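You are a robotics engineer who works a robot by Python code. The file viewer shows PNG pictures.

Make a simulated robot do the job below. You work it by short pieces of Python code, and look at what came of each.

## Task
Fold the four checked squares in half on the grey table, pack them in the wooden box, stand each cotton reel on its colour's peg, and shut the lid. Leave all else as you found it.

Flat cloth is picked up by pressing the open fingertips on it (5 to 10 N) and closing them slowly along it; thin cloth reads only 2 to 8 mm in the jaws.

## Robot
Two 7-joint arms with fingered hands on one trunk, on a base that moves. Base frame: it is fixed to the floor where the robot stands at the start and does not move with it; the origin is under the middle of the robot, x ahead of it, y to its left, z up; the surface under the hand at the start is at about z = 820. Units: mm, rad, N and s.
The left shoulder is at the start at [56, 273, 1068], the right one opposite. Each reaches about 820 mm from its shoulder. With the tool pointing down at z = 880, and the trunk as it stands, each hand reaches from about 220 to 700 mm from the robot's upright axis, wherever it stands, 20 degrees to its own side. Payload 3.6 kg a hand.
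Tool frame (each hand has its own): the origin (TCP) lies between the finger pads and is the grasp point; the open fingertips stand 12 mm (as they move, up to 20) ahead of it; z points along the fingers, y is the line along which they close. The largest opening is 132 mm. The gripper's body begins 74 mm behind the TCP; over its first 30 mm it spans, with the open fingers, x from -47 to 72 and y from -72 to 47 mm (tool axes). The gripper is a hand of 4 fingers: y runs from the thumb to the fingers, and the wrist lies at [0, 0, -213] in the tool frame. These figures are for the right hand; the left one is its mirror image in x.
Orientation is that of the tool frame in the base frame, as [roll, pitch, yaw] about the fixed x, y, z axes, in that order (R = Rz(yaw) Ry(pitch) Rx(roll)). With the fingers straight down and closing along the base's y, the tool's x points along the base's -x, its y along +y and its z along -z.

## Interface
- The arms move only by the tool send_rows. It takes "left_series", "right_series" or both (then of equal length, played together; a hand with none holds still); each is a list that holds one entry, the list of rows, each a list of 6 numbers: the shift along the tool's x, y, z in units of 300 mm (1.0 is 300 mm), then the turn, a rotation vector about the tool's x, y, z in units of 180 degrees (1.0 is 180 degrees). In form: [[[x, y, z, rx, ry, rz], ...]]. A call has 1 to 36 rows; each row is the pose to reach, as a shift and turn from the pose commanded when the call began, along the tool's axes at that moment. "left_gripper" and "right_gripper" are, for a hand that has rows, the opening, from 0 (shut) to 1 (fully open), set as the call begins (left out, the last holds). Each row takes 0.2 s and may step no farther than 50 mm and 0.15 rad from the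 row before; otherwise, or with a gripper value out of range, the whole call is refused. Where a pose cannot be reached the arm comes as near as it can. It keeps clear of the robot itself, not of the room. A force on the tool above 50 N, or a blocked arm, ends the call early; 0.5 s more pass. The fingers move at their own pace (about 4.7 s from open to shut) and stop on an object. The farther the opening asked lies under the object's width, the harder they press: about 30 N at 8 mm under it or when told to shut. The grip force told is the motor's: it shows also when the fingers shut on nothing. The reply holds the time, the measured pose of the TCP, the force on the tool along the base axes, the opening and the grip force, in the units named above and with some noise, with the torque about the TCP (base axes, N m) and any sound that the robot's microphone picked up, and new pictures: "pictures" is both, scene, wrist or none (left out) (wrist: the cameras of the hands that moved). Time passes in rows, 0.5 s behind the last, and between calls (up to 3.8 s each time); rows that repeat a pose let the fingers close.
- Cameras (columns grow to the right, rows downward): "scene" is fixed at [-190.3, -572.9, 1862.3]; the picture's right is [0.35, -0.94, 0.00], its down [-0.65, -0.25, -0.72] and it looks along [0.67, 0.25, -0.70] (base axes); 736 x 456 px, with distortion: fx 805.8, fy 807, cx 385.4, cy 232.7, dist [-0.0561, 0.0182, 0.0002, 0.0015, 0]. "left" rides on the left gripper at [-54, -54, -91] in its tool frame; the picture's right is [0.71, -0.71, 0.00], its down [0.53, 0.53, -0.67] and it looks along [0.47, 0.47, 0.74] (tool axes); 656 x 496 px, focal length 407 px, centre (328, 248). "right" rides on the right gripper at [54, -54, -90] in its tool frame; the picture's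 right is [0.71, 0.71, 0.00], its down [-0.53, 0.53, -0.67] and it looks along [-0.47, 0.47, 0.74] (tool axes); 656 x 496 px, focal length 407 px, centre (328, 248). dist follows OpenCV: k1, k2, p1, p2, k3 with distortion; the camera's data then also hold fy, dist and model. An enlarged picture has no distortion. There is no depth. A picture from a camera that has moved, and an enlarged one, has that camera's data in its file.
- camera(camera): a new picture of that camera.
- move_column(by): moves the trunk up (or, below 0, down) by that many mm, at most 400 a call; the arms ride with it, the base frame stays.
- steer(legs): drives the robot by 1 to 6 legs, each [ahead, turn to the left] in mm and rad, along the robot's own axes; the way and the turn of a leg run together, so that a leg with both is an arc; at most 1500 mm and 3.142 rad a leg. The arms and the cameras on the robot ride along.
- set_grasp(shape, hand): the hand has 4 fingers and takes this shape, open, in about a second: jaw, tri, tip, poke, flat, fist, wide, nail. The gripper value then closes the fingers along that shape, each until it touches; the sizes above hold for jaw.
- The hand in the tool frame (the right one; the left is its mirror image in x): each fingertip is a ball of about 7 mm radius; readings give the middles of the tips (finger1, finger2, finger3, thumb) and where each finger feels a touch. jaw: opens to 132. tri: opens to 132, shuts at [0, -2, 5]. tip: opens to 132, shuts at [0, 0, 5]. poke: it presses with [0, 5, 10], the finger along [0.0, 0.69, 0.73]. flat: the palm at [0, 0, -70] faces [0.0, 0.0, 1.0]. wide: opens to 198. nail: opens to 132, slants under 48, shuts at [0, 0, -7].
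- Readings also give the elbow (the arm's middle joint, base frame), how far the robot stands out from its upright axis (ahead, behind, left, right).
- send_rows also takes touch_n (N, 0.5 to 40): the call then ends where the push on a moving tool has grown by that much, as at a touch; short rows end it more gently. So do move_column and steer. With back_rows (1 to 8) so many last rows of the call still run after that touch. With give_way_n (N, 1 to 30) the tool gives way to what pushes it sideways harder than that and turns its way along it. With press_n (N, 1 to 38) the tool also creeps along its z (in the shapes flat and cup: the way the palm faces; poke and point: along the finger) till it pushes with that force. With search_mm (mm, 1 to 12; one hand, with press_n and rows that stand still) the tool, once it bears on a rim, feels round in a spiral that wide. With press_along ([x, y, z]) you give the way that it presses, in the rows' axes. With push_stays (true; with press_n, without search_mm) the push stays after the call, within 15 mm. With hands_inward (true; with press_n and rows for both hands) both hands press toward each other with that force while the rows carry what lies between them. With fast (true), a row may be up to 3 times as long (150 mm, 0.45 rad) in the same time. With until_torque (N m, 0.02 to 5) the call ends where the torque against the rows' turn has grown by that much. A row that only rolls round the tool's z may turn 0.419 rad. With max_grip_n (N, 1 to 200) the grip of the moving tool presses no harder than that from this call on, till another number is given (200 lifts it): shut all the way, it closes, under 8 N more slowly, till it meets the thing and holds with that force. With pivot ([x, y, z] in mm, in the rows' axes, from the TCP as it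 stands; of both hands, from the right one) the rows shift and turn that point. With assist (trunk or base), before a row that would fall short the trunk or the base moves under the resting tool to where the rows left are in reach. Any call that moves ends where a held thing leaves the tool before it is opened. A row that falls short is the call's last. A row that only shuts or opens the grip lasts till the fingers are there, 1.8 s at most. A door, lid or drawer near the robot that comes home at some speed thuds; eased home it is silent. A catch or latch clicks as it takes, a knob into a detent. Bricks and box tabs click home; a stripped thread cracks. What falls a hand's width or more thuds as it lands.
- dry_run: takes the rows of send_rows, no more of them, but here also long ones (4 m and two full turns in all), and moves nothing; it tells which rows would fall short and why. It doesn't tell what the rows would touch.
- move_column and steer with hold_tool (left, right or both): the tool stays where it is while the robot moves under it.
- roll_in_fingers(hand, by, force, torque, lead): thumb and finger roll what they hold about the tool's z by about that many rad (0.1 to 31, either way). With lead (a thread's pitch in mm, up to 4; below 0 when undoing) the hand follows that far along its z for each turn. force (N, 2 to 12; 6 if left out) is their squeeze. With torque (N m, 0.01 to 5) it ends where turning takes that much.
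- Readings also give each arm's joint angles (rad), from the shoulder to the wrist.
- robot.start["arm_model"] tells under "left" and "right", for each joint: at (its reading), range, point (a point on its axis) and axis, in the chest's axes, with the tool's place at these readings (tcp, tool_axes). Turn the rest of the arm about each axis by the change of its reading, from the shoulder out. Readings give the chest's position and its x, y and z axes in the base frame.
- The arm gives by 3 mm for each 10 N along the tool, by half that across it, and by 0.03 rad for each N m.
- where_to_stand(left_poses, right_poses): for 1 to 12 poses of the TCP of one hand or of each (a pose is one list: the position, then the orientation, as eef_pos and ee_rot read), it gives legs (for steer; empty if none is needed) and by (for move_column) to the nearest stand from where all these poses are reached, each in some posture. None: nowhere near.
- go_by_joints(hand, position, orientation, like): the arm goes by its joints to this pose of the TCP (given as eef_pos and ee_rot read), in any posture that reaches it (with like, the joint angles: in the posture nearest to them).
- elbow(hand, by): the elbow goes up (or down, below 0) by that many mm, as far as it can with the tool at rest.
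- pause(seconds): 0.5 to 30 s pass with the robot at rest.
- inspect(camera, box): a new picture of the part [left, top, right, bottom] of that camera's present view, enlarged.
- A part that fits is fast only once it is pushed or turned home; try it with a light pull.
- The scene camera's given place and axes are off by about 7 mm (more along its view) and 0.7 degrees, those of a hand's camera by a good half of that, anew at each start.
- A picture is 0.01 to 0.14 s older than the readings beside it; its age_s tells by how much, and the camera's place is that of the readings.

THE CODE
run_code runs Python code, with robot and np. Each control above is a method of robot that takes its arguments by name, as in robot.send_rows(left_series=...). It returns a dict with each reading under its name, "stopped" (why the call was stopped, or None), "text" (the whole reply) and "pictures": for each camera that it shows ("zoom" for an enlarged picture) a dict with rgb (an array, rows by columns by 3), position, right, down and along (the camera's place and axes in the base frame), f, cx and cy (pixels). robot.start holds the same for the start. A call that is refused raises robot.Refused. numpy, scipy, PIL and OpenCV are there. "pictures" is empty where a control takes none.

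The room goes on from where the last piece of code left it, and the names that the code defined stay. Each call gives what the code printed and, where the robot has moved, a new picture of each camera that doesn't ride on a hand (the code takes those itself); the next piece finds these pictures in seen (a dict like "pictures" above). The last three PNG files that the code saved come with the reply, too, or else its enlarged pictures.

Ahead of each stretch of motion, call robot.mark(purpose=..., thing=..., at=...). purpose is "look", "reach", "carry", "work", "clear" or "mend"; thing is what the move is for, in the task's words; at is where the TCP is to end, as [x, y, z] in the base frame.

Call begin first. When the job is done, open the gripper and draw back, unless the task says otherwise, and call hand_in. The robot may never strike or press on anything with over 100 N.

Request:
begin()

```text
The code runs in /workdir/runs/start0.
t: 0.0
left_eef_pos: [415.6, -40.0, 1056.1]
left_ee_rot: [3.136, -0.002, 3.138]
left_force: [0.0, 0.0, 0.0]
left_ft_torque: [0.0, 0.0, 0.0]
left_finger_gap: 131.9
left_grip_force: 0.1
left_shape: jaw
left_fingertips: [[-72.2, -0.1, 5.0], [0.1, 73.1, 4.7], [72.9, 0.4, 5.1], [-0.6, -73.2, 4.8]]
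left_joint angles: [2.175, 0.428, -1.349, 1.267, -1.049, 1.684, -0.237]
left_elbow: [324.1, 230.0, 1224.8]
right_eef_pos: [264.6, -386.3, 1117.3]
right_ee_rot: [3.136, -0.002, -3.136]
right_force: [0.0, 0.0, 0.0]
right_ft_torque: [0.0, 0.0, 0.0]
right_finger_gap: 131.9
right_grip_force: 0.0
right_shape: jaw
right_fingertips: [[71.0, 0.6, 4.7], [-0.9, 71.7, 5.2], [-72.1, 0.2, 4.4], [0.0, -73.6, 5.4]]
right_joint angles: [0.586, 2.32, 0.061, 1.99, -0.653, 1.768, 2.091]
right_elbow: [15.2, -511.0, 1251.9]
trunk travel left (down, up): [-317.0, 359.0]
robot x, y, heading: [1.7, 1.3, 0.002]
stands out: [500.0, 250.0, 340.0, 590.0]
chest position: [18.3, -0.2, 1039.5]
chest axes: [[0.9965, 0.0001, -0.084], [-0.0001, 1.0, 0.0001], [0.084, 0.0, 0.9965]]
at 0 s; pictures: scene
```

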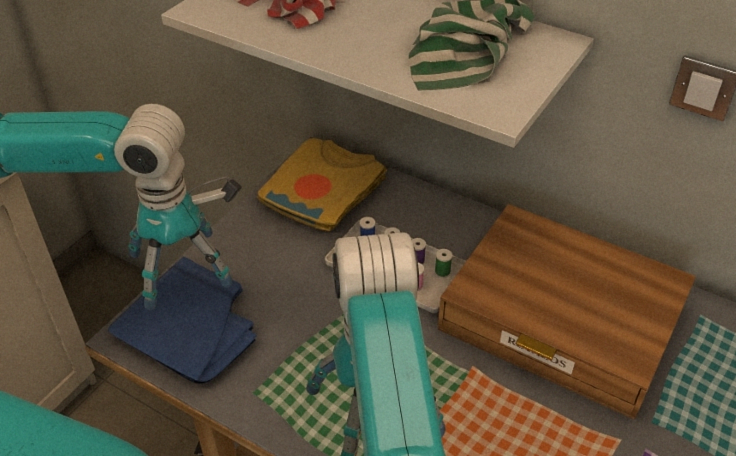

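```python
import numpy as np, json
from PIL import Image
print(robot.start.keys())
print(robot.start['arm_model'])
for c in ['left','right','scene']:
    r=robot.camera(camera=c)
    p=r['pictures'][c]
    print(c,{k:v for k,v in p.items() if k!='rgb'})
    Image.fromarray(p['rgb']).save(f'{c}.png')
print(r['text'])
```

```text
dict_keys(['stopped', 'text', 't', 'left_eef_pos', 'left_ee_rot', 'left_force', 'left_ft_torque', 'left_finger_gap', 'left_grip_force', 'left_shape', 'left_fingertips', 'left_joint angles', 'left_elbow', 'right_eef_pos', 'right_ee_rot', 'right_force', 'right_ft_torque', 'right_finger_gap', 'right_grip_force', 'right_shape', 'right_fingertips', 'right_joint angles', 'right_elbow', 'trunk travel left (down, up)', 'robot x, y, heading', 'stands out', 'chest position', 'chest axes', 'pictures', 'arm_model'])
{'left': {'at': [2.17538, 0.42726, -1.34879, 1.26763, -1.04824, 1.68512, -0.23789], 'range': [[-1.15192, 2.96706], [-0.40143, 2.56563], [-2.56563, 2.56563], [0.03491, 2.51327], [-2.86234, 2.86234], [-2.00713, 2.00713], [-3.00197, 3.00197]], 'point': [[19.1, 214.6, 1.4], [35.7, 273.4, 31.6], [112.0, 269.1, 85.5], [289.5, 230.1, 210.2], [332.8, 148.4, 238.5], [376.1, -40.9, 263.7], [380.7, -40.7, 208.9]], 'axis': [[0.0002, -0.9554, -0.2955], [-0.569, -0.2431, 0.7856], [-0.8157, 0.0453, -0.5767], [0.578, 0.0237, -0.8157], [-0.2213, 0.9667, -0.1287], [0.9691, 0.2327, 0.0816], [-0.0829, -0.0043, 0.9966]], 'slides': [False, False, False, False, False, False, False], 'tcp': [393.8, -40.0, 51.5], 'tool_axes': [[-0.9966, 0.003, -0.0829], [0.0026, 1.0, 0.0045], [0.0829, 0.0043, -0.9966]]}, 'right': {'at': [0.58643, 2.31902, 0.06126, 1.98915, -0.6531, 1.76784, 2.09056], 'range': [[-1.15192, 2.96706], [-0.40143, 2.56563], [-2.56563, 2.56563], [0.03491, 2.51327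], [-2.86234, 2.86234], [-2.00713, 2.00713], [-3.00197, 3.00197]], 'point': [[19.1, -214.5, 1.5], [30.3, -281.6, 4.7], [7.8, -352.2, 61.9], [-21.4, -511.0, 211.8], [58.1, -483.4, 259.4], [220.5, -387.2, 311.8], [225.0, -387.0, 256.9]], 'axis': [[-0.0002, -0.9553, 0.2956], [-0.8325, -0.1636, -0.5293], [-0.2403, -0.7543, 0.611], [-0.5492, 0.6246, 0.5552], [0.829, 0.4912, 0.2674], [-0.5004, 0.865, -0.0376], [0.0827, 0.0045, -0.9966]], 'slides': [False, False, False, False, False, False, False], 'tcp': [238.1, -386.3, 99.6], 'tool_axes': [[-0.9966, -0.0058, -0.0828], [-0.0062, 1.0, 0.004], [0.0827, 0.0045, -0.9966]]}}
left {'position': array([ 470. ,  -94.7, 1145.5]), 'right': array([-0.7098, -0.7043, -0.0019]), 'down': array([-0.5227,  0.525 ,  0.6716]), 'along': array([-0.472 ,  0.4778, -0.7409]), 'f': 407.4, 'cx': 328.0, 'cy': 248.0, 'age_s': 0.044}
right {'position': array([ 211.9, -441.6, 1208.5]), 'right': array([-0.7106,  0.7036,  0.005 ]), 'down': array([0.5247, 0.5251, 0.67  ]), 'along': array([ 0.4688,  0.4787, -0.7423]), 'f': 407.4, 'cx': 328.0, 'cy': 248.0, 'age_s': 0.037}
scene {'position': array([-190.3, -572.9, 1862.3]), 'right': array([ 0.353 , -0.9356,  0.    ]), 'down': array([-0.6532, -0.2464, -0.716 ]), 'along': array([ 0.6699,  0.2528, -0.6981]), 'f': 805.8, 'cx': 385.4, 'cy': 232.7, 'fy': 807.0, 'dist': array([-0.0561,  0.0182,  0.0002,  0.0015,  0.    ]), 'model': 'radial', 'age_s': 0.084}
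taken
at 0 s; pictures: left.png, right.png, scene.png
```

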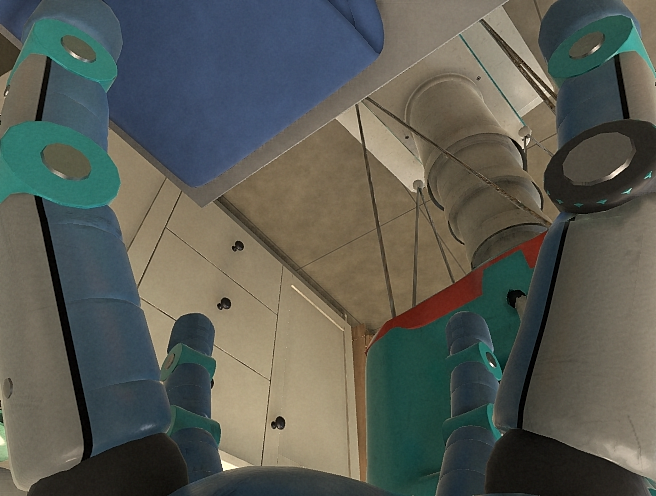

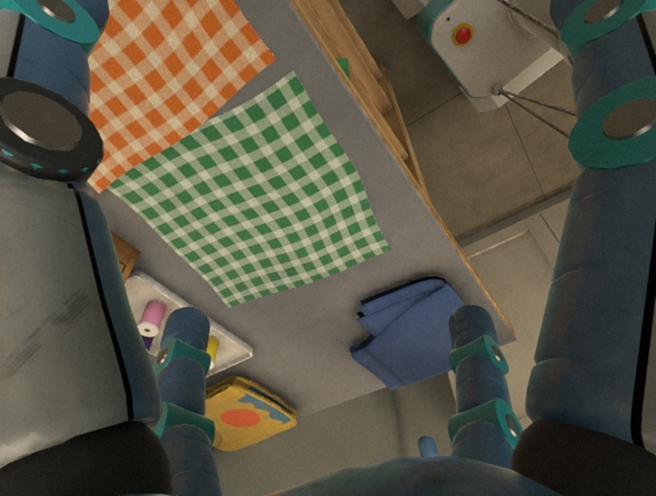

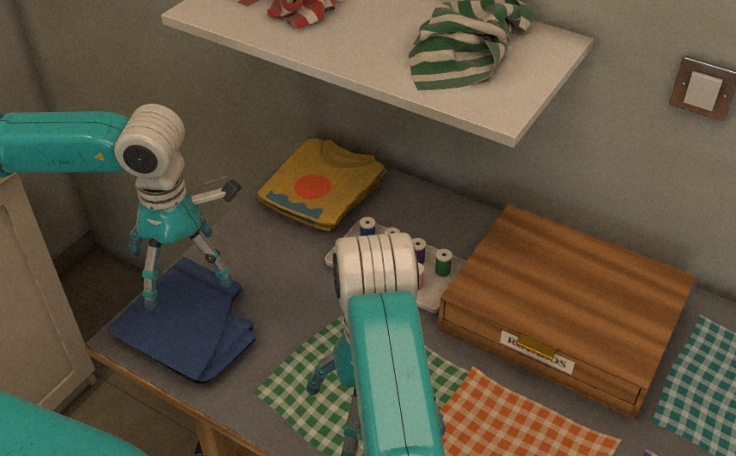

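```python
import cv2
from scipy.spatial.transform import Rotation as Rot
np.set_printoptions(precision=1,suppress=True,linewidth=150)
def ray(p,u,v):
    if 'dist' in p and p.get('dist') is not None:
        K=np.array([[p['f'],0,p['cx']],[0,p.get('fy',p['f']),p['cy']],[0,0,1.]])
        x,y=cv2.undistortPoints(np.array([[[u,v]]],float),K,np.array(p['dist'],float))[0,0]
    else:
        x,y=(u-p['cx'])/p['f'],(v-p['cy'])/p.get('fy',p['f'])
    d=x*np.array(p['right'])+y*np.array(p['down'])+np.array(p['along'])
    return np.array(p['position'],float),d/np.linalg.norm(d)
def onz(p,u,v,z=820):
    o,d=ray(p,u,v); return o+d*(z-o[2])/d[2]
def proj(p,X):
    X=np.atleast_2d(np.array(X,float))-np.array(p['position'])
    c=np.stack([X@np.array(p['right']),X@np.array(p['down']),X@np.array(p['along'])],1)
    x,y=c[:,0]/c[:,2],c[:,1]/c[:,2]
    if 'dist' in p and p.get('dist') is not None:
        k1,k2,p1,p2,k3=p['dist']; r2=x*x+y*y
        g=1+k1*r2+k2*r2*r2+k3*r2**3
        x,y=x*g+2*p1*x*y+p2*(r2+2*x*x), y*g+p1*(r2+2*y*y)+2*p2*x*y
    uv=np.stack([p['f']*x+p['cx'],p.get('fy',p['f'])*y+p['cy']],1)
    uv[c[:,2]<=1]=-1e4
    return uv
def tri(obs):
    A=np.zeros((3,3));b=np.zeros(3);rs=[]
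    for p,u,v in obs:
        o,d=ray(p,u,v);M=np.eye(3)-np.outer(d,d);A+=M;b+=M@o;rs.append((o,M))
    X=np.linalg.solve(A,b)
    return X,[round(float(np.linalg.norm(M@(X-o))),1) for o,M in rs]
def cam(c):
    return robot.camera(camera=c)['pictures'][c]
def zoom(c,box,name=None):
    p=robot.inspect(camera=c,box=list(box))['pictures']['zoom']
    if name: Image.fromarray(p['rgb']).save(name)
    return p
def ortho(p,x0,x1,y0,y1,z=820,s=1.0,name=None,grid=50):
    # top view: up = +x, left = +y
    xs=np.arange(x1,x0,-1/s); ys=np.arange(y1,y0,-1/s)
    XX,YY=np.meshgrid(xs,ys,indexing='ij')
    P=np.stack([XX.ravel(),YY.ravel(),np.full(XX.size,z)],1)
    uv=proj(p,P).astype(np.float32)
    im=cv2.remap(np.ascontiguousarray(p['rgb']),uv[:,0].reshape(XX.shape),uv[:,1].reshape(XX.shape),cv2.INTER_CUBIC)
    im=np.ascontiguousarray(im)
    if grid:
        ov=im.copy()
        for x in np.arange(np.ceil(x0/grid)*grid,x1,grid):
            r=int(round((x1-x)*s)); cv2.line(ov,(0,r),(im.shape[1],r),(0,255,255),1)
        for y in np.arange(np.ceil(y0/grid)*grid,y1,grid):
            c=int(round((y1-y)*s)); cv2.line(ov,(c,0),(c,im.shape[0]),(0,255,255),1)
        im=cv2.addWeighted(im,0.75,ov,0.25,0)
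        for x in np.arange(np.ceil(x0/grid)*grid,x1,grid):
            r=int(round((x1-x)*s)); cv2.putText(im,str(int(x)),(2,r-2),0,0.4,(255,255,0),1)
        for y in np.arange(np.ceil(y0/grid)*grid,y1,grid):
            c=int(round((y1-y)*s)); cv2.putText(im,str(int(y)),(c+2,12),0,0.4,(255,255,0),1)
    if name: Image.fromarray(im).save(name)
    return im
S0=cam('scene');R0=cam('right');L0=cam('left')
z1=zoom('scene',[420,190,736,440],'a.png')
z2=zoom('scene',[310,200,480,330],'b.png')
ortho(S0,200,1000,-1100,200,820,0.9,'c.png')
print({k:v for k,v in z1.items() if k!='rgb'},z1['rgb'].shape)
```

```text
{'position': array([-190.3, -572.9, 1862.3]), 'right': array([ 0.4, -0.9,  0. ]), 'down': array([-0.7, -0.2, -0.7]), 'along': array([ 0.7,  0.3, -0.7]), 'f': 1450.2, 'cx': 24.7, 'cy': 77.3, 'age_s': 0.084} (454, 736, 3)
at 0 s; pictures: a.png, b.png, c.png
```

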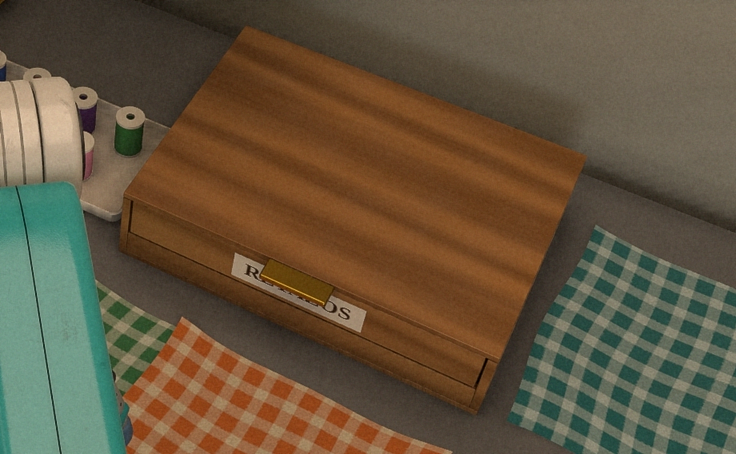

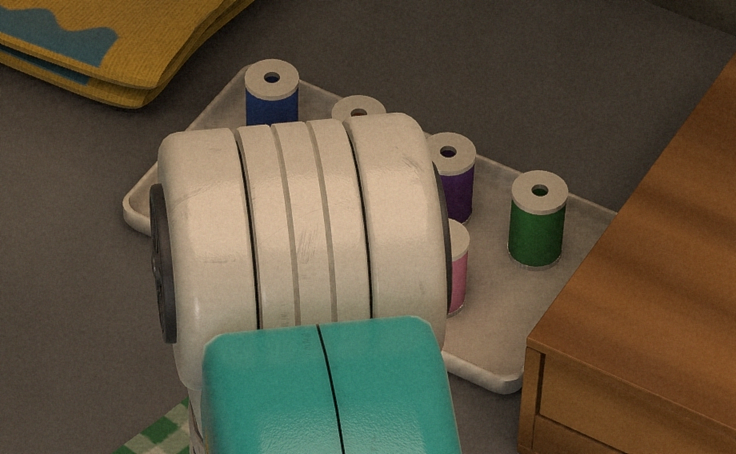

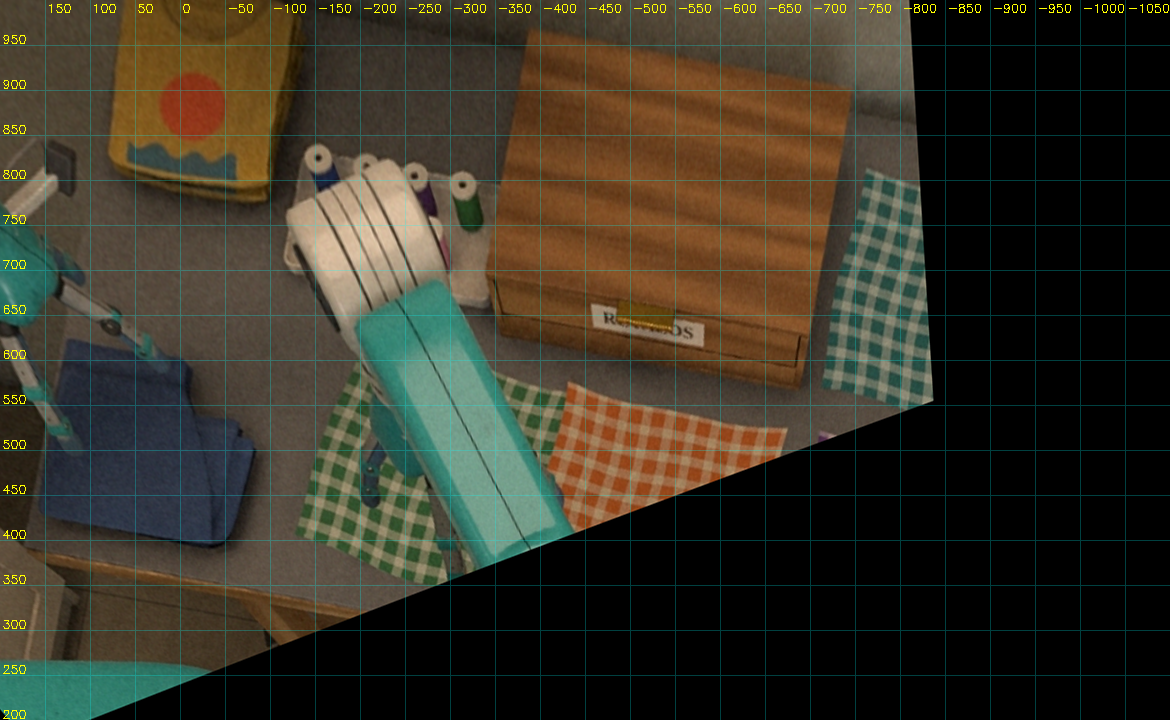

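```python
ortho(R0,150,1000,-800,250,820,1.0,'a.png')
ortho(L0,-200,700,-500,500,820,0.9,'b.png')
Image.fromarray(S0['rgb']).resize((1472,912),Image.LANCZOS).save('c.png')
# box corners
for n,(u,v) in dict(fl_b=(122,250),fr_b=(476,413)).items(): print(n,onz(z1,u,v,820))
for z in (880,890,900,910):
    print(z,[onz(z1,u,v,z) for u,v in [(125,196),(498,361),(585,157),(246,27)]])
```

```text
fl_b [ 629.  -359.1  820. ]
fr_b [ 568.1 -688.   820. ]
880 [array([ 641.6, -354.9,  880. ]), array([ 580.1, -691. ,  880. ]), array([ 835.9, -735.7,  880. ]), array([ 898.7, -399.9,  880. ])]
890 [array([ 633.1, -357.1,  890. ]), array([ 572.2, -689.8,  890. ]), array([ 825.4, -734. ,  890. ]), array([ 887.7, -401.7,  890. ])]
900 [array([ 624.7, -359.4,  900. ]), array([ 564.4, -688.6,  900. ]), array([ 815. , -732.4,  900. ]), array([ 876.6, -403.4,  900. ])]
910 [array([ 616.2, -361.6,  910. ]), array([ 556.5, -687.4,  910. ]), array([ 804.5, -730.7,  910. ]), array([ 865.5, -405.2,  910. ])]
at 0 s; pictures: a.png, b.png, c.png
```

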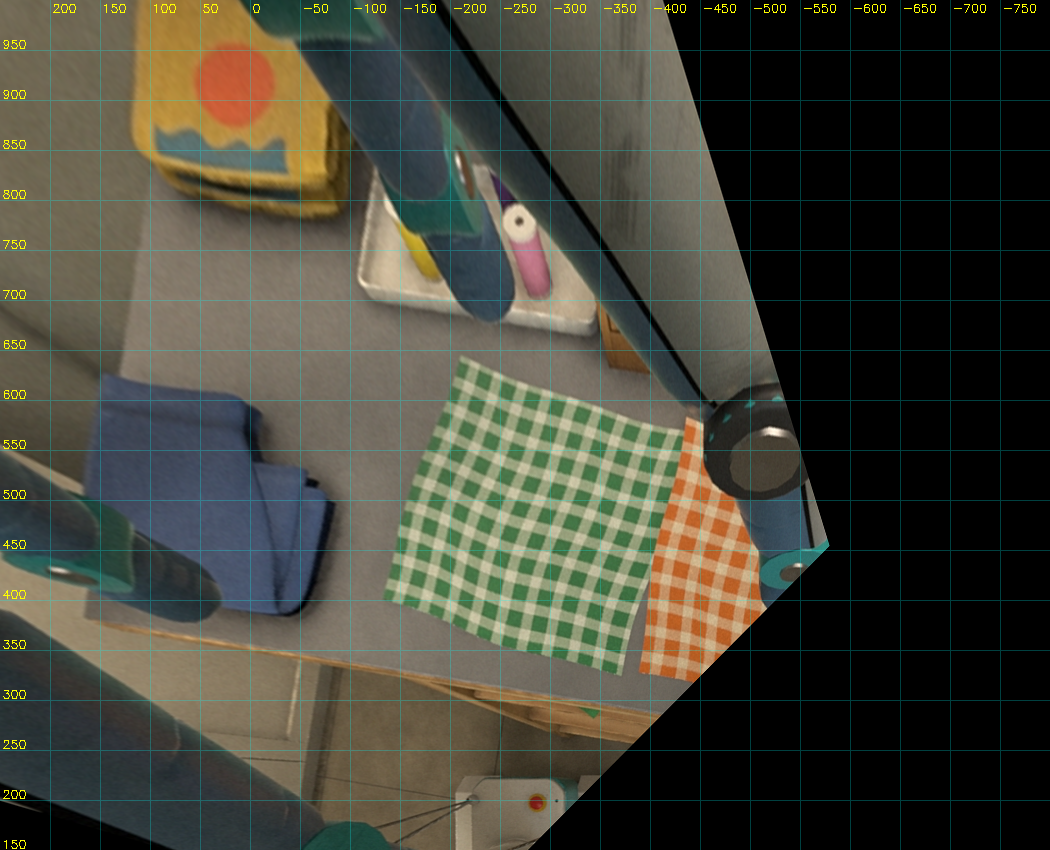

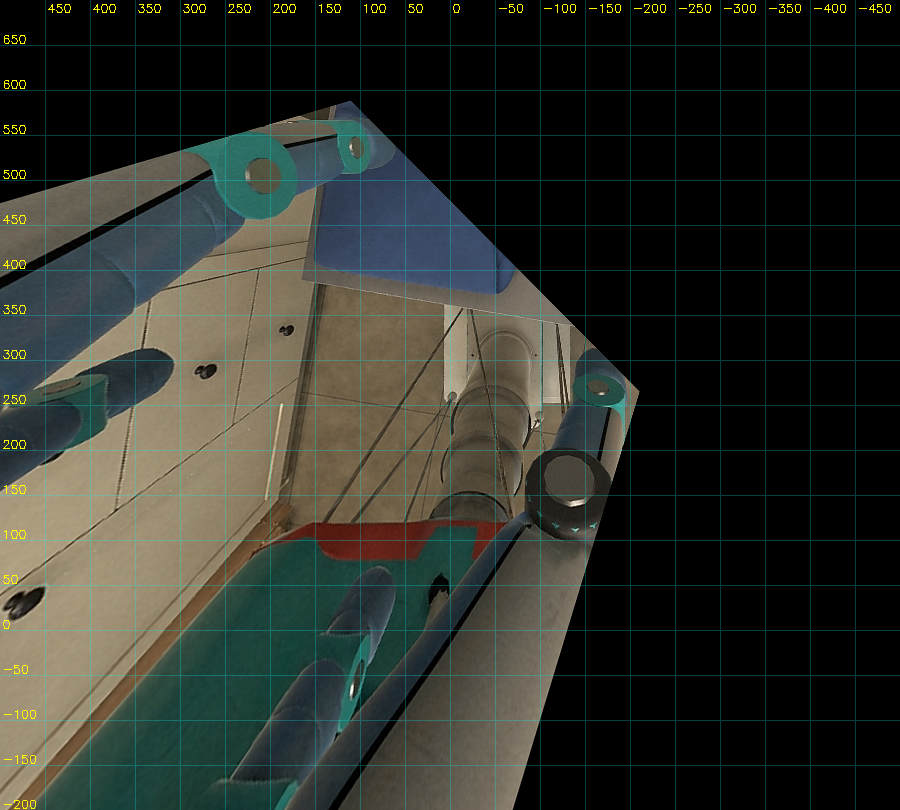

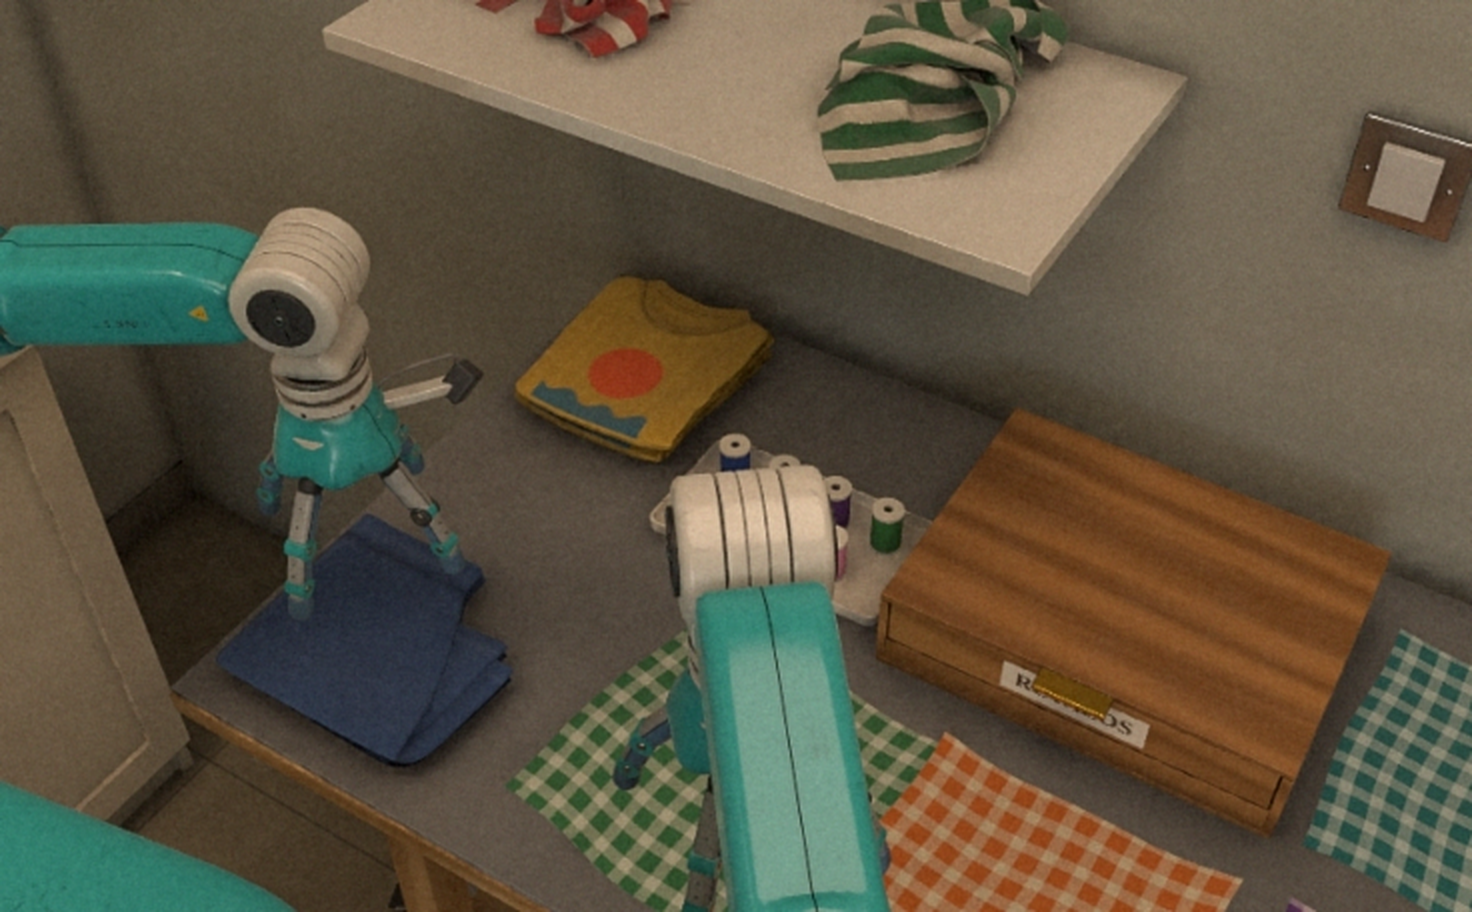

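```python
TH=np.radians(-10.4)
U=np.array([np.cos(TH),np.sin(TH),0]);V=np.array([-np.sin(TH),np.cos(TH),0]);Z=np.array([0,0,1.])
def T(P): P=np.array(P,float); return np.array([P@U,P@V,P[2]])
def B(u,v=None,z=None):
    if v is None: u,v,z=u
    return u*U+v*V+z*Z
def onu(p,a,b,u):
    o,d=ray(p,a,b); return o+d*(u-o@U)/(d@U)
print('table back',[T(onz(S0,a,b)) for a,b in [(400,175),(700,289),(736,302)]])
print('table front',[T(onz(S0,a,b)) for a,b in [(87,347),(200,407),(290,455)]])
for uw in (990,1010):
    P=onu(S0,593,38,uw);print('shelf back',T(P),'front',T(onz(S0,515,137,P[2])),T(onz(S0,162,15,P[2])))
    print('switch',T(onu(S0,703,90,uw)))
zr=zoom('right',[280,0,580,260],'a.png')
zl=zoom('left',[300,0,580,330],'b.png')
ortho(R0,-500,600,-700,500,100,0.7,'c.png',grid=100)
```

```text
table back [array([988.3,  14.2, 820. ]), array([ 994.3, -587.2,  820. ]), array([ 996.7, -649.2,  820. ])]
table front [array([352. , 233.6, 820. ]), array([360.4,   0.1, 820. ]), array([ 365.3, -165.4,  820. ])]
shelf back [ 990.  -314.8 1231.3] front [ 706.2 -315.4 1231.3] [ 708.3  289.5 1231.3]
switch [ 990.  -489.3 1200.3]
shelf back [1010.  -309.5 1219.5] front [ 720.9 -310.1 1219.5] [ 723.1  306.  1219.5]
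switch [1010.  -487.3 1188. ]
at 0 s; pictures: a.png, b.png, c.png
```

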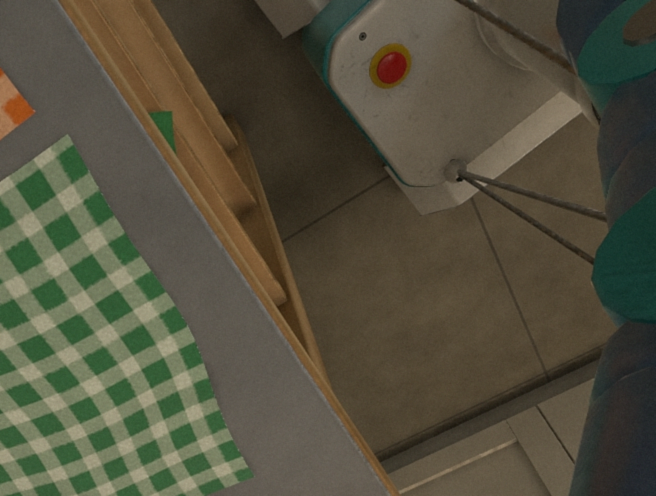

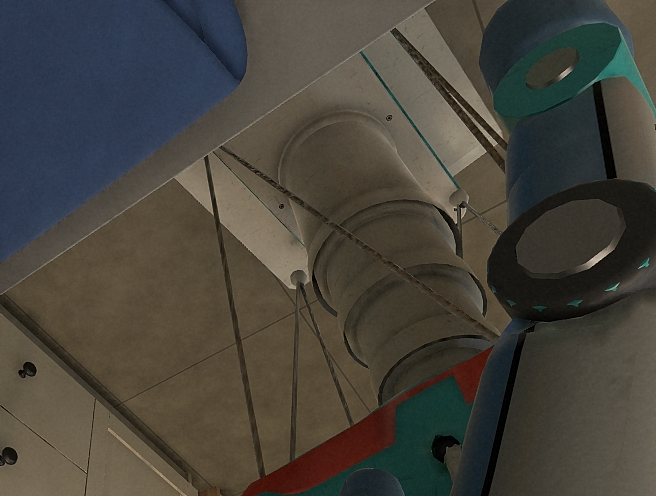

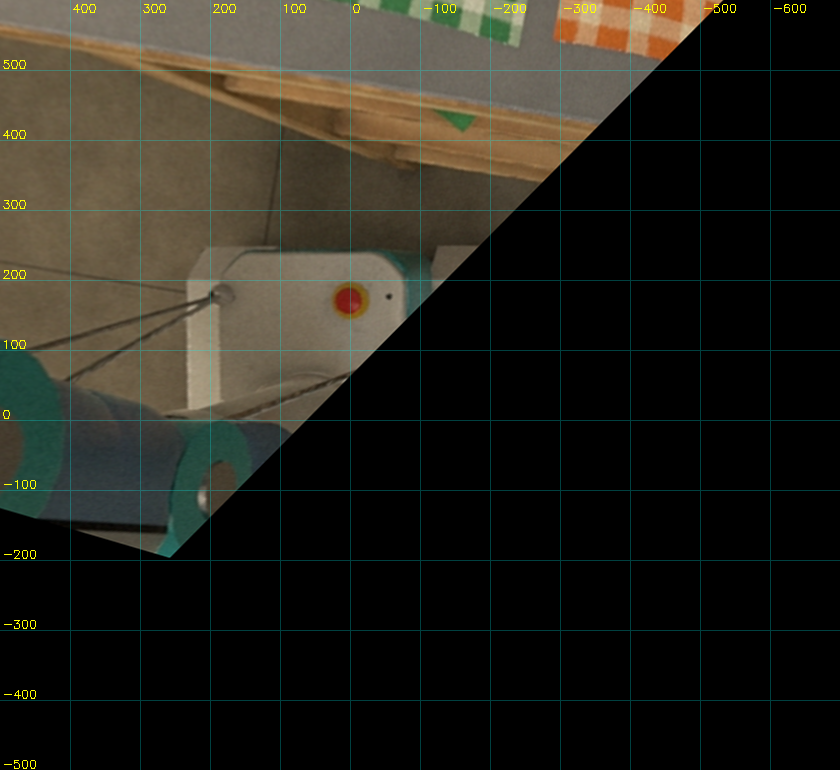

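```python
def Rdown(yaw):  # fingers down, tool y = base y turned by yaw
    return Rot.from_euler('z',yaw).as_matrix()@np.diag([-1.,1,-1])
def rpy(R): return Rot.from_matrix(R).as_euler('xyz')
def pose(P,R): return [float(x) for x in P]+[float(x) for x in rpy(R)]
Rd=Rdown(TH)
tests={
 'reel':dict(left_poses=[pose(B(820,-50,860),Rd)]),
 'peg':dict(left_poses=[pose(B(900,-400,900),Rd)]),
 'box':dict(left_poses=[pose(B(800,-300,860),Rd),pose(B(400,-300,830),Rd)],right_poses=[pose(B(800,-520,860),Rd),pose(B(400,-520,830),Rd)]),
}
for k,a in tests.items():
    try:
        r=robot.where_to_stand(**a);print(k,r['text'])
    except Exception as e: print(k,e)
for n,(a,b) in dict(teal_tl=(597,227),teal_bl=(508,421),or_tl=(183,318)).items(): print(n,T(onz(z1,a,b,821)))
for n,(a,b) in dict(g1=(293,71),g2=(390,248),g3=(230,307),g4=(108,187),o1=(275,59),o2=(97,192)).items(): print(n,T(onz(R0,a,b,821)))
for n,(a,b) in dict(g2=(255,393),o2=(473,368),o3=(621,441),p=(646,451)).items(): print(n,T(onz(S0,a,b,821)))
for n,(a,b) in dict(blue=(272,77),x=(359,112),purple=(448,151),green=(540,190)).items(): print(n,T(onz(z2,a,b,868)))
print([T(onz(z1,u,v,897)) for u,v in [(125,196),(498,361),(585,157),(246,27),(271,259),(333,285),(324,303),(261,277)]])
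```

```text
reel legs: [[75.0, 0.0], [0.0, -1.571]]
by: 0.0
peg legs: [[0.0, -1.571], [450.0, 0.0]]
by: 0.0
box legs: None
by: None
teal_tl [ 934.9 -605.4  821. ]
teal_bl [ 688.4 -599.3  821. ]
or_tl [ 643.2 -322.2  821. ]
g1 [ 386.6 -305.6  821. ]
g2 [418.2 -61.  821. ]
g3 [668.4 -91.4 821. ]
g4 [ 635.4 -323.   821. ]
o1 [ 393.6 -323.1  821. ]
o2 [ 651.5 -325.8  821. ]
g2 [424.1 -56.7 821. ]
o2 [ 640.3 -323.2  821. ]
o3 [ 634.2 -569.7  821. ]
p [ 636.9 -607.   821. ]
blue [796.5 -30.  868. ]
x [797.4 -81.3 868. ]
purple [ 796.4 -133.6  868. ]
green [ 796.1 -185.7  868. ]
[array([ 681.7, -239.6,  897. ]), array([ 681.8, -575.3,  897. ]), array([ 937. , -573.2,  897. ]), array([ 938.2, -237.4,  897. ]), array([ 683.3, -378.5,  897. ]), array([ 684.6, -434. ,  897. ]), array([ 663.5, -434.8,  897. ]), array([ 661.4, -379.3,  897. ])]
at 0 s; pictures: scene
```

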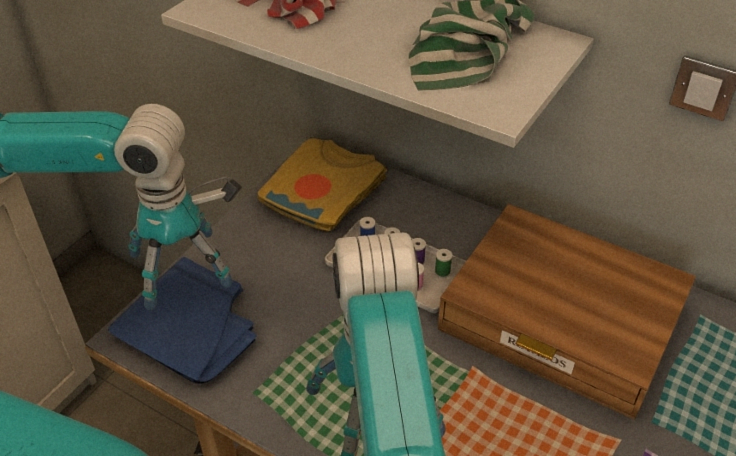

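```python
AM=robot.start['arm_model']
ST=dict(robot.start)
def upd(r):
    for k,v in r.items():
        if k not in('pictures','text'): ST[k]=v
    return r
def cur(h): return np.array(ST[h+'_eef_pos'],float),Rot.from_euler('xyz',ST[h+'_ee_rot']).as_matrix()
CMD={h:cur(h) for h in('left','right')}
def rows_from(P0,R0_,poses):
    return [[float(x) for x in np.r_[R0_.T@(P-P0)/300,Rot.from_matrix(R0_.T@R).as_rotvec()/np.pi]] for P,R in poses]
def dry(h,poses,verbose=True):
    r=robot.dry_run(**{h+'_series':[rows_from(*CMD[h],poses)]})
    if verbose: print(r['text'])
    return r
for x in (600,650,700,750,800,850):
    print(x,end=' ');dry('left',[(np.array([x,200,870.]),Rdown(0))])
```

```text
600 every row is in reach
left fingertips at the last pose, as now bent (base frame): [[672.0, 200.0, 866.0], [599.0, 273.0, 866.0], [526.0, 200.0, 866.0], [599.0, 127.0, 866.0]]
650 every row is in reach
left fingertips at the last pose, as now bent (base frame): [[722.0, 200.0, 866.0], [649.0, 273.0, 866.0], [576.0, 200.0, 866.0], [649.0, 127.0, 866.0]]
700 left hand would fall short: row 1 (row 1: the arm is stretched; short by 76.0 mm and 0.0 rad; no clear posture reaches the last pose from here; it does with the base 100.0 mm ahead and 0.0 to the left; it does with the tool turned by [0.0, -0.524, 0.0] rad about the base axes; with assist the robot looks for a place from which the rows are in reach)
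left fingertips at the last pose, as now bent (base frame): [[772.0, 200.0, 866.0], [699.0, 273.0, 866.0], [626.0, 200.0, 866.0], [699.0, 127.0, 866.0]]
750 left hand would fall short: row 1 (row 1: the arm is stretched; short by 153.0 mm and 0.0 rad; no clear posture reaches the last pose from here; it does with the base 200.0 mm ahead and 0.0 to the left; with assist the robot looks for a place from which the rows are in reach)
left fingertips at the last pose, as now bent (base frame): [[822.0, 200.0, 866.0], [749.0, 273.0, 866.0], [676.0, 200.0, 866.0], [749.0, 127.0, 866.0]]
800 left hand would fall short: row 1 (row 1: the arm is stretched; short by 224.0 mm and 0.0 rad; no clear posture reaches the last pose from here; it does with the base 200.0 mm ahead and 0.0 to the left; with assist the robot looks for a place from which the rows are in reach)
left fingertips at the last pose, as now bent (base frame): [[872.0, 200.0, 866.0], [799.0, 273.0, 866.0], [726.0, 200.0, 866.0], [799.0, 127.0, 866.0]]
850 left hand would fall short: row 1 (row 1: the arm is stretched; short by 290.0 mm and 0.0 rad; no clear posture reaches the last pose from here; it does with the base 300.0 mm ahead and 0.0 to the left; with assist the robot looks for a place from which the rows are in reach)
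left fingertips at the last pose, as now bent (base frame): [[922.0, 200.0, 866.0], [849.0, 273.0, 866.0], [776.0, 200.0, 866.0], [849.0, 127.0, 866.0]]
at 0 s; pictures: scene
```

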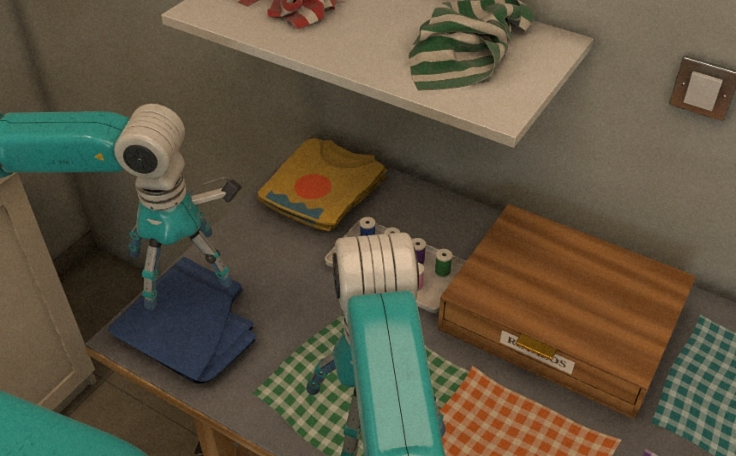

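```python
def short(r): return r['text'].split('\n')[0][:330]
for x,z in [(670,870),(680,830),(700,830),(700,750),(750,650),(800,600)]:
    print(x,z,short(dry('left',[(np.array([x,270,z*1.]),Rdown(0))],False)))
def stand(l=None,r=None):
    a={}
    if l: a['left_poses']=[pose(*p) for p in l]
    if r: a['right_poses']=[pose(*p) for p in r]
    o=robot.where_to_stand(**a)
    if o.get('legs') is None: return None
    x,y,h=ST['robot x, y, heading']
    for d,t in o['legs']:
        if abs(t)<1e-6: x+=d*np.cos(h);y+=d*np.sin(h)
        else:
            x+=d/t*(np.sin(h+t)-np.sin(h));y-=d/t*(np.cos(h+t)-np.cos(h));h+=t
    return T([x,y,0])[:2],round(np.degrees(h-TH)),o['by'],o['legs']
for vc in (-190,-450,-730):
    for u in (640,680,720,760,800):
        print(vc,u,stand([(B(u,vc+105,835),Rd)],[(B(u,vc-105,835),Rd)]))
```

```text
670 870 left hand would fall short: row 1 (row 1: the arm is stretched; short by 13.0 mm and 0.0 rad; the last pose is in reach with the trunk moved by -100.0 mm; with assist the robot looks for a place from which the rows are in reach)
680 830 left hand would fall short: row 1 (row 1: the arm is stretched; short by 31.0 mm and 0.0 rad; the last pose is in reach with the trunk moved by -150.0 mm; with assist the robot looks for a place from which the rows are in reach)
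700 830 left hand would fall short: row 1 (row 1: the arm is stretched; short by 65.0 mm and 0.0 rad; no clear posture reaches the last pose from here; it does with the base 100.0 mm ahead and 0.0 to the left; it does with the tool turned by [0.0, -0.524, 0.0] rad about the base axes; with assist the robot looks for a place from which t
700 750 left hand would fall short: row 1 (row 1: the arm is stretched; short by 75.0 mm and 0.0 rad; the last pose is in reach with the trunk moved by -200.0 mm; with assist the robot looks for a place from which the rows are in reach)
750 650 left hand would fall short: row 1 (row 1: the arm is stretched; short by 180.0 mm and 0.0 rad; no clear posture reaches the last pose from here; it does with the base 100.0 mm ahead and 0.0 to the left and the trunk moved by -150.0; with assist the robot looks for a place from which the rows are in reach)
800 600 left hand would fall short: row 1 (row 1: the arm is stretched; short by 270.0 mm and 0.0 rad; no clear posture reaches the last pose from here; it does with the base 200.0 mm ahead and 0.0 to the left and the trunk moved by -150.0; with assist the robot looks for a place from which the rows are in reach)
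-190 640 (array([ 88.9, -58.5]), -4, -100.0, [[0.0, -0.785], [106.1, 0.0], [0.0, 0.524]])
-190 680 None
-190 720 None
-190 760 None
-190 800 None
-450 640 (array([  83.5, -440.9]), -4, 0.0, [[0.0, -1.571], [450.0, 0.0], [0.0, 1.309]])
-450 680 None
-450 720 None
-450 760 None
-450 800 None
-730 640 (array([  78.1, -823.3]), 11, -100.0, [[0.0, 1.48], [-828.4, 0.0], [0.0, -1.48]])
-730 680 None
-730 720 None
-730 760 None
-730 800 None
at 0 s; pictures: scene
```

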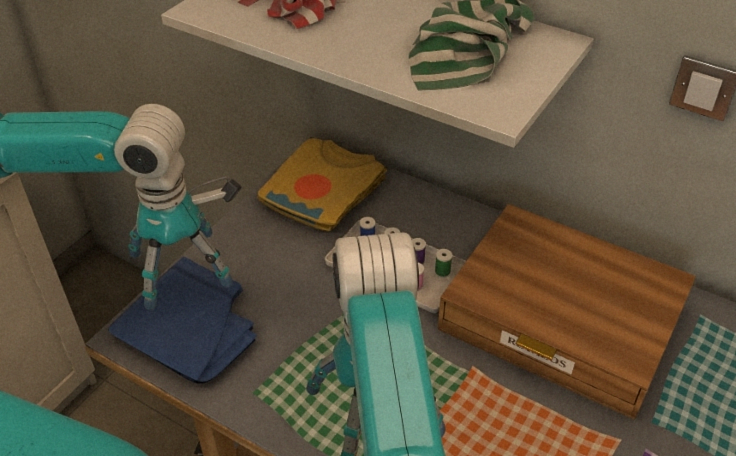

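```python
from scipy.spatial.transform import Slerp
from scipy.interpolate import CubicSpline, PchipInterpolator
def base():
    x,y,h=ST['robot x, y, heading']; return T([x,y,0])[:2],round(float(np.degrees(h-TH)),1)
def status(r=None,hands=('left','right')):
    if r is not None and r.get('stopped'): print('STOPPED:',r['stopped'])
    for h in hands:
        P,R=cur(h);f=np.array(ST[h+'_force'])
        print(h,'P',T(P),'z',np.round(T(R[:,2]),2).tolist(),'y',np.round(T(R[:,1]),2).tolist(),'F',T(f),'gap',ST[h+'_finger_gap'],'grip',ST[h+'_grip_force'],'elbow',T(ST[h+'_elbow']),'q',np.round(ST[h+'_joint angles'],2).tolist())
    print('base',base(),'t',ST['t'])
    if r is not None:
        for l in r['text'].split('\n'):
            if any(w in l.lower() for w in('sound','heard','short','touch','click','thud','slid','left the')): print('  >',l[:300])
def orthoT(p,u0,u1,v0,v1,z=820,s=1.0,name=None,grid=50,pts=None):
    q=dict(p)
    for k in('position','right','down','along'): q[k]=T(p[k])
    im=ortho(q,u0,u1,v0,v1,z,s,None,grid)
    if pts is not None:
        for a in pts: cv2.circle(im,(int(round((v1-a[1])*s)),int(round((u1-a[0])*s))),3,(255,0,255),1)
    if name: Image.fromarray(im).save(name)
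    return im
def save(p,name,k=1):
    im=Image.fromarray(p['rgb'] if isinstance(p,dict) else p)
    if k!=1: im=im.resize((int(im.width*k),int(im.height*k)),Image.LANCZOS)
    im.save(name)
robot.mark(purpose='reach',thing='lid of the wooden box',at=B(600,-407,950).tolist())
r=upd(robot.steer(legs=[[0,float(np.radians(-97.4))],[350,0]]))
print(r['text']);status(r)
L1=cam('left');R1=cam('right');S1=cam('scene')
save(L1,'a.png');save(R1,'b.png');orthoT(S1,300,1020,-800,280,820,1.0,'c.png')
```

```text
t: 7.2
left_eef_pos: [-120.9, -759.1, 1056.1]
left_ee_rot: [3.137, -0.002, 1.395]
left_force: [0.2, -0.1, 0.3]
left_ft_torque: [0.02, 0.03, 0.0]
left_finger_gap: 131.9
left_grip_force: 0.0
left_shape: jaw
left_fingertips: [[-72.2, -0.1, 5.0], [0.1, 73.1, 4.7], [72.9, 0.4, 5.1], [-0.6, -73.2, 4.8]]
left_joint angles: [2.176, 0.422, -1.349, 1.262, -1.049, 1.686, -0.239]
left_elbow: [161.3, -714.8, 1225.1]
right_eef_pos: [-435.9, -550.5, 1116.9]
right_ee_rot: [3.136, -0.002, 1.403]
right_force: [-0.2, 0.1, -0.1]
right_ft_torque: [-0.02, -0.02, 0.01]
right_finger_gap: 131.9
right_grip_force: 0.0
right_shape: jaw
right_fingertips: [[71.0, 0.6, 4.7], [-0.9, 71.7, 5.2], [-72.1, 0.2, 4.4], [0.0, -73.6, 5.4]]
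right_joint angles: [0.592, 2.316, 0.054, 1.988, -0.656, 1.772, 2.089]
right_elbow: [-515.0, -282.9, 1251.9]
trunk travel left (down, up): [-317.0, 359.0]
robot x, y, heading: [-8.9, -354.3, -1.747]
stands out: [500.0, 260.0, 340.0, 590.0]
chest position: [-11.4, -374.9, 1039.6]
chest axes: [[-0.1717, -0.9816, -0.0842], [0.985, -0.1723, 0.0003], [-0.0148, -0.0829, 0.9964]]
left P [  18.1 -768.5 1056.1] z [0.0, 0.0, -1.0] y [1.0, 0.01, 0.0] F [ 0.2 -0.1  0.3] gap 131.9 grip 0.0 elbow [ 287.7 -673.9 1225.1] q [2.18, 0.42, -1.35, 1.26, -1.05, 1.69, -0.24]
right P [-329.4 -620.1 1116.9] z [0.01, 0.0, -1.0] y [1.0, 0.01, 0.01] F [-0.2  0.1 -0.1] gap 131.9 grip 0.0 elbow [-455.5 -371.2 1251.9] q [0.59, 2.32, 0.05, 1.99, -0.66, 1.77, 2.09]
base (array([  55.2, -350.1]), -89.7) t 7.2
at 7 s; pictures: scene, a.png, b.png, c.png
```

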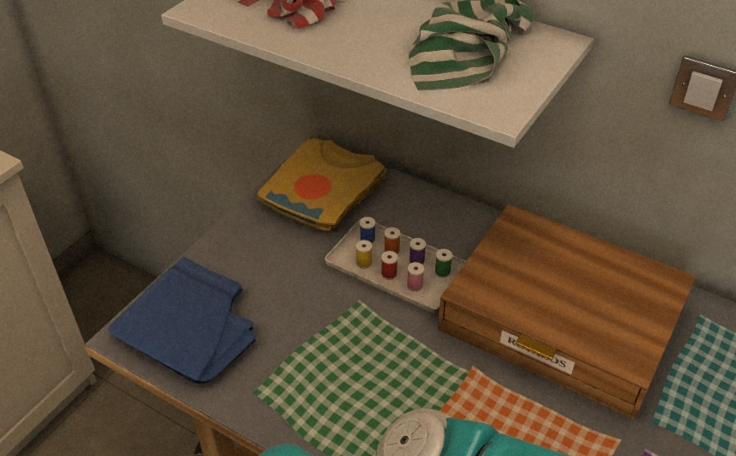

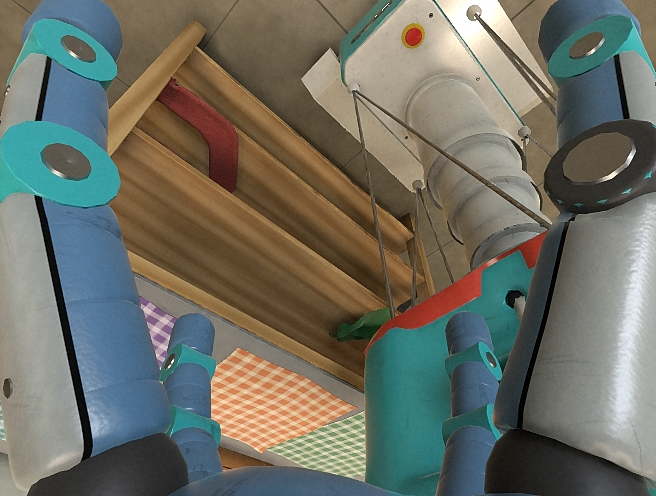

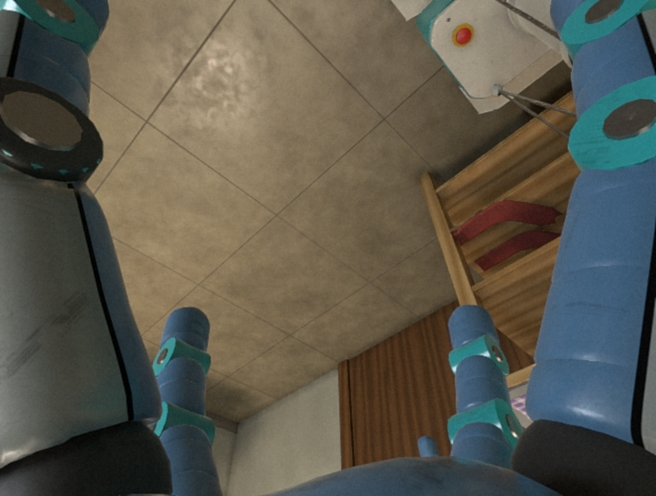

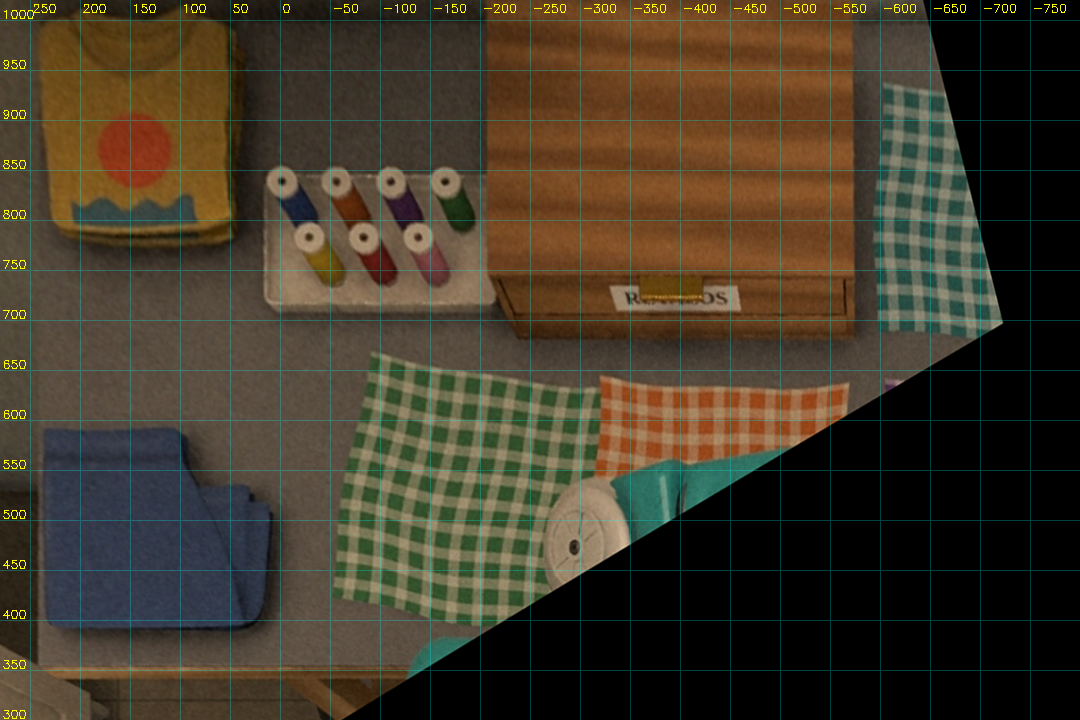

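```python
print('post foot L cam',T(onz(L1,198,22,0)),T(onz(L1,205,30,0)),'R cam',T(onz(R1,424,175,0)))
print('tri',T(tri([(L1,200,22),(R1,426,175)])[0]))
print('left post R0',T(onz(zr,232,117,0)))
print('wall/door foot',T(onz(R1,340,365,0)),T(onz(R1,455,300,0)),T(onz(R1,237,425,0)))
z3=zoom('scene',[470,310,610,400],'a.png')
z4=zoom('scene',[590,350,700,430],'b.png')
orthoT(L1,-350,600,-1000,200,100,0.8,'c.png',grid=100)
print([T(onz(L1,a,b,821)) for a,b in [(239,348),(357,409),(262,452),(140,296),(172,317)]])
```

```text
post foot L cam [ 388.3 -864.5    0. ] [ 391.3 -841.6    0. ] R cam [ 389.8 -851.2    0. ]
tri [ 392.3 -854.2   -5.6]
left post R0 [376.7   3.7   0. ]
wall/door foot [ 1052.9 -1868.4     0. ] [ 1029.6 -1134.2     0. ] [ 1098.5 -2834.      0. ]
[array([ 391.6, -568.4,  821. ]), array([ 394.6, -321.4,  821. ]), array([ 647.7, -320.2,  821. ]), array([ 388.4, -718.4,  821. ]), array([ 396.8, -669.9,  821. ])]
at 7 s; pictures: a.png, b.png, c.png
```

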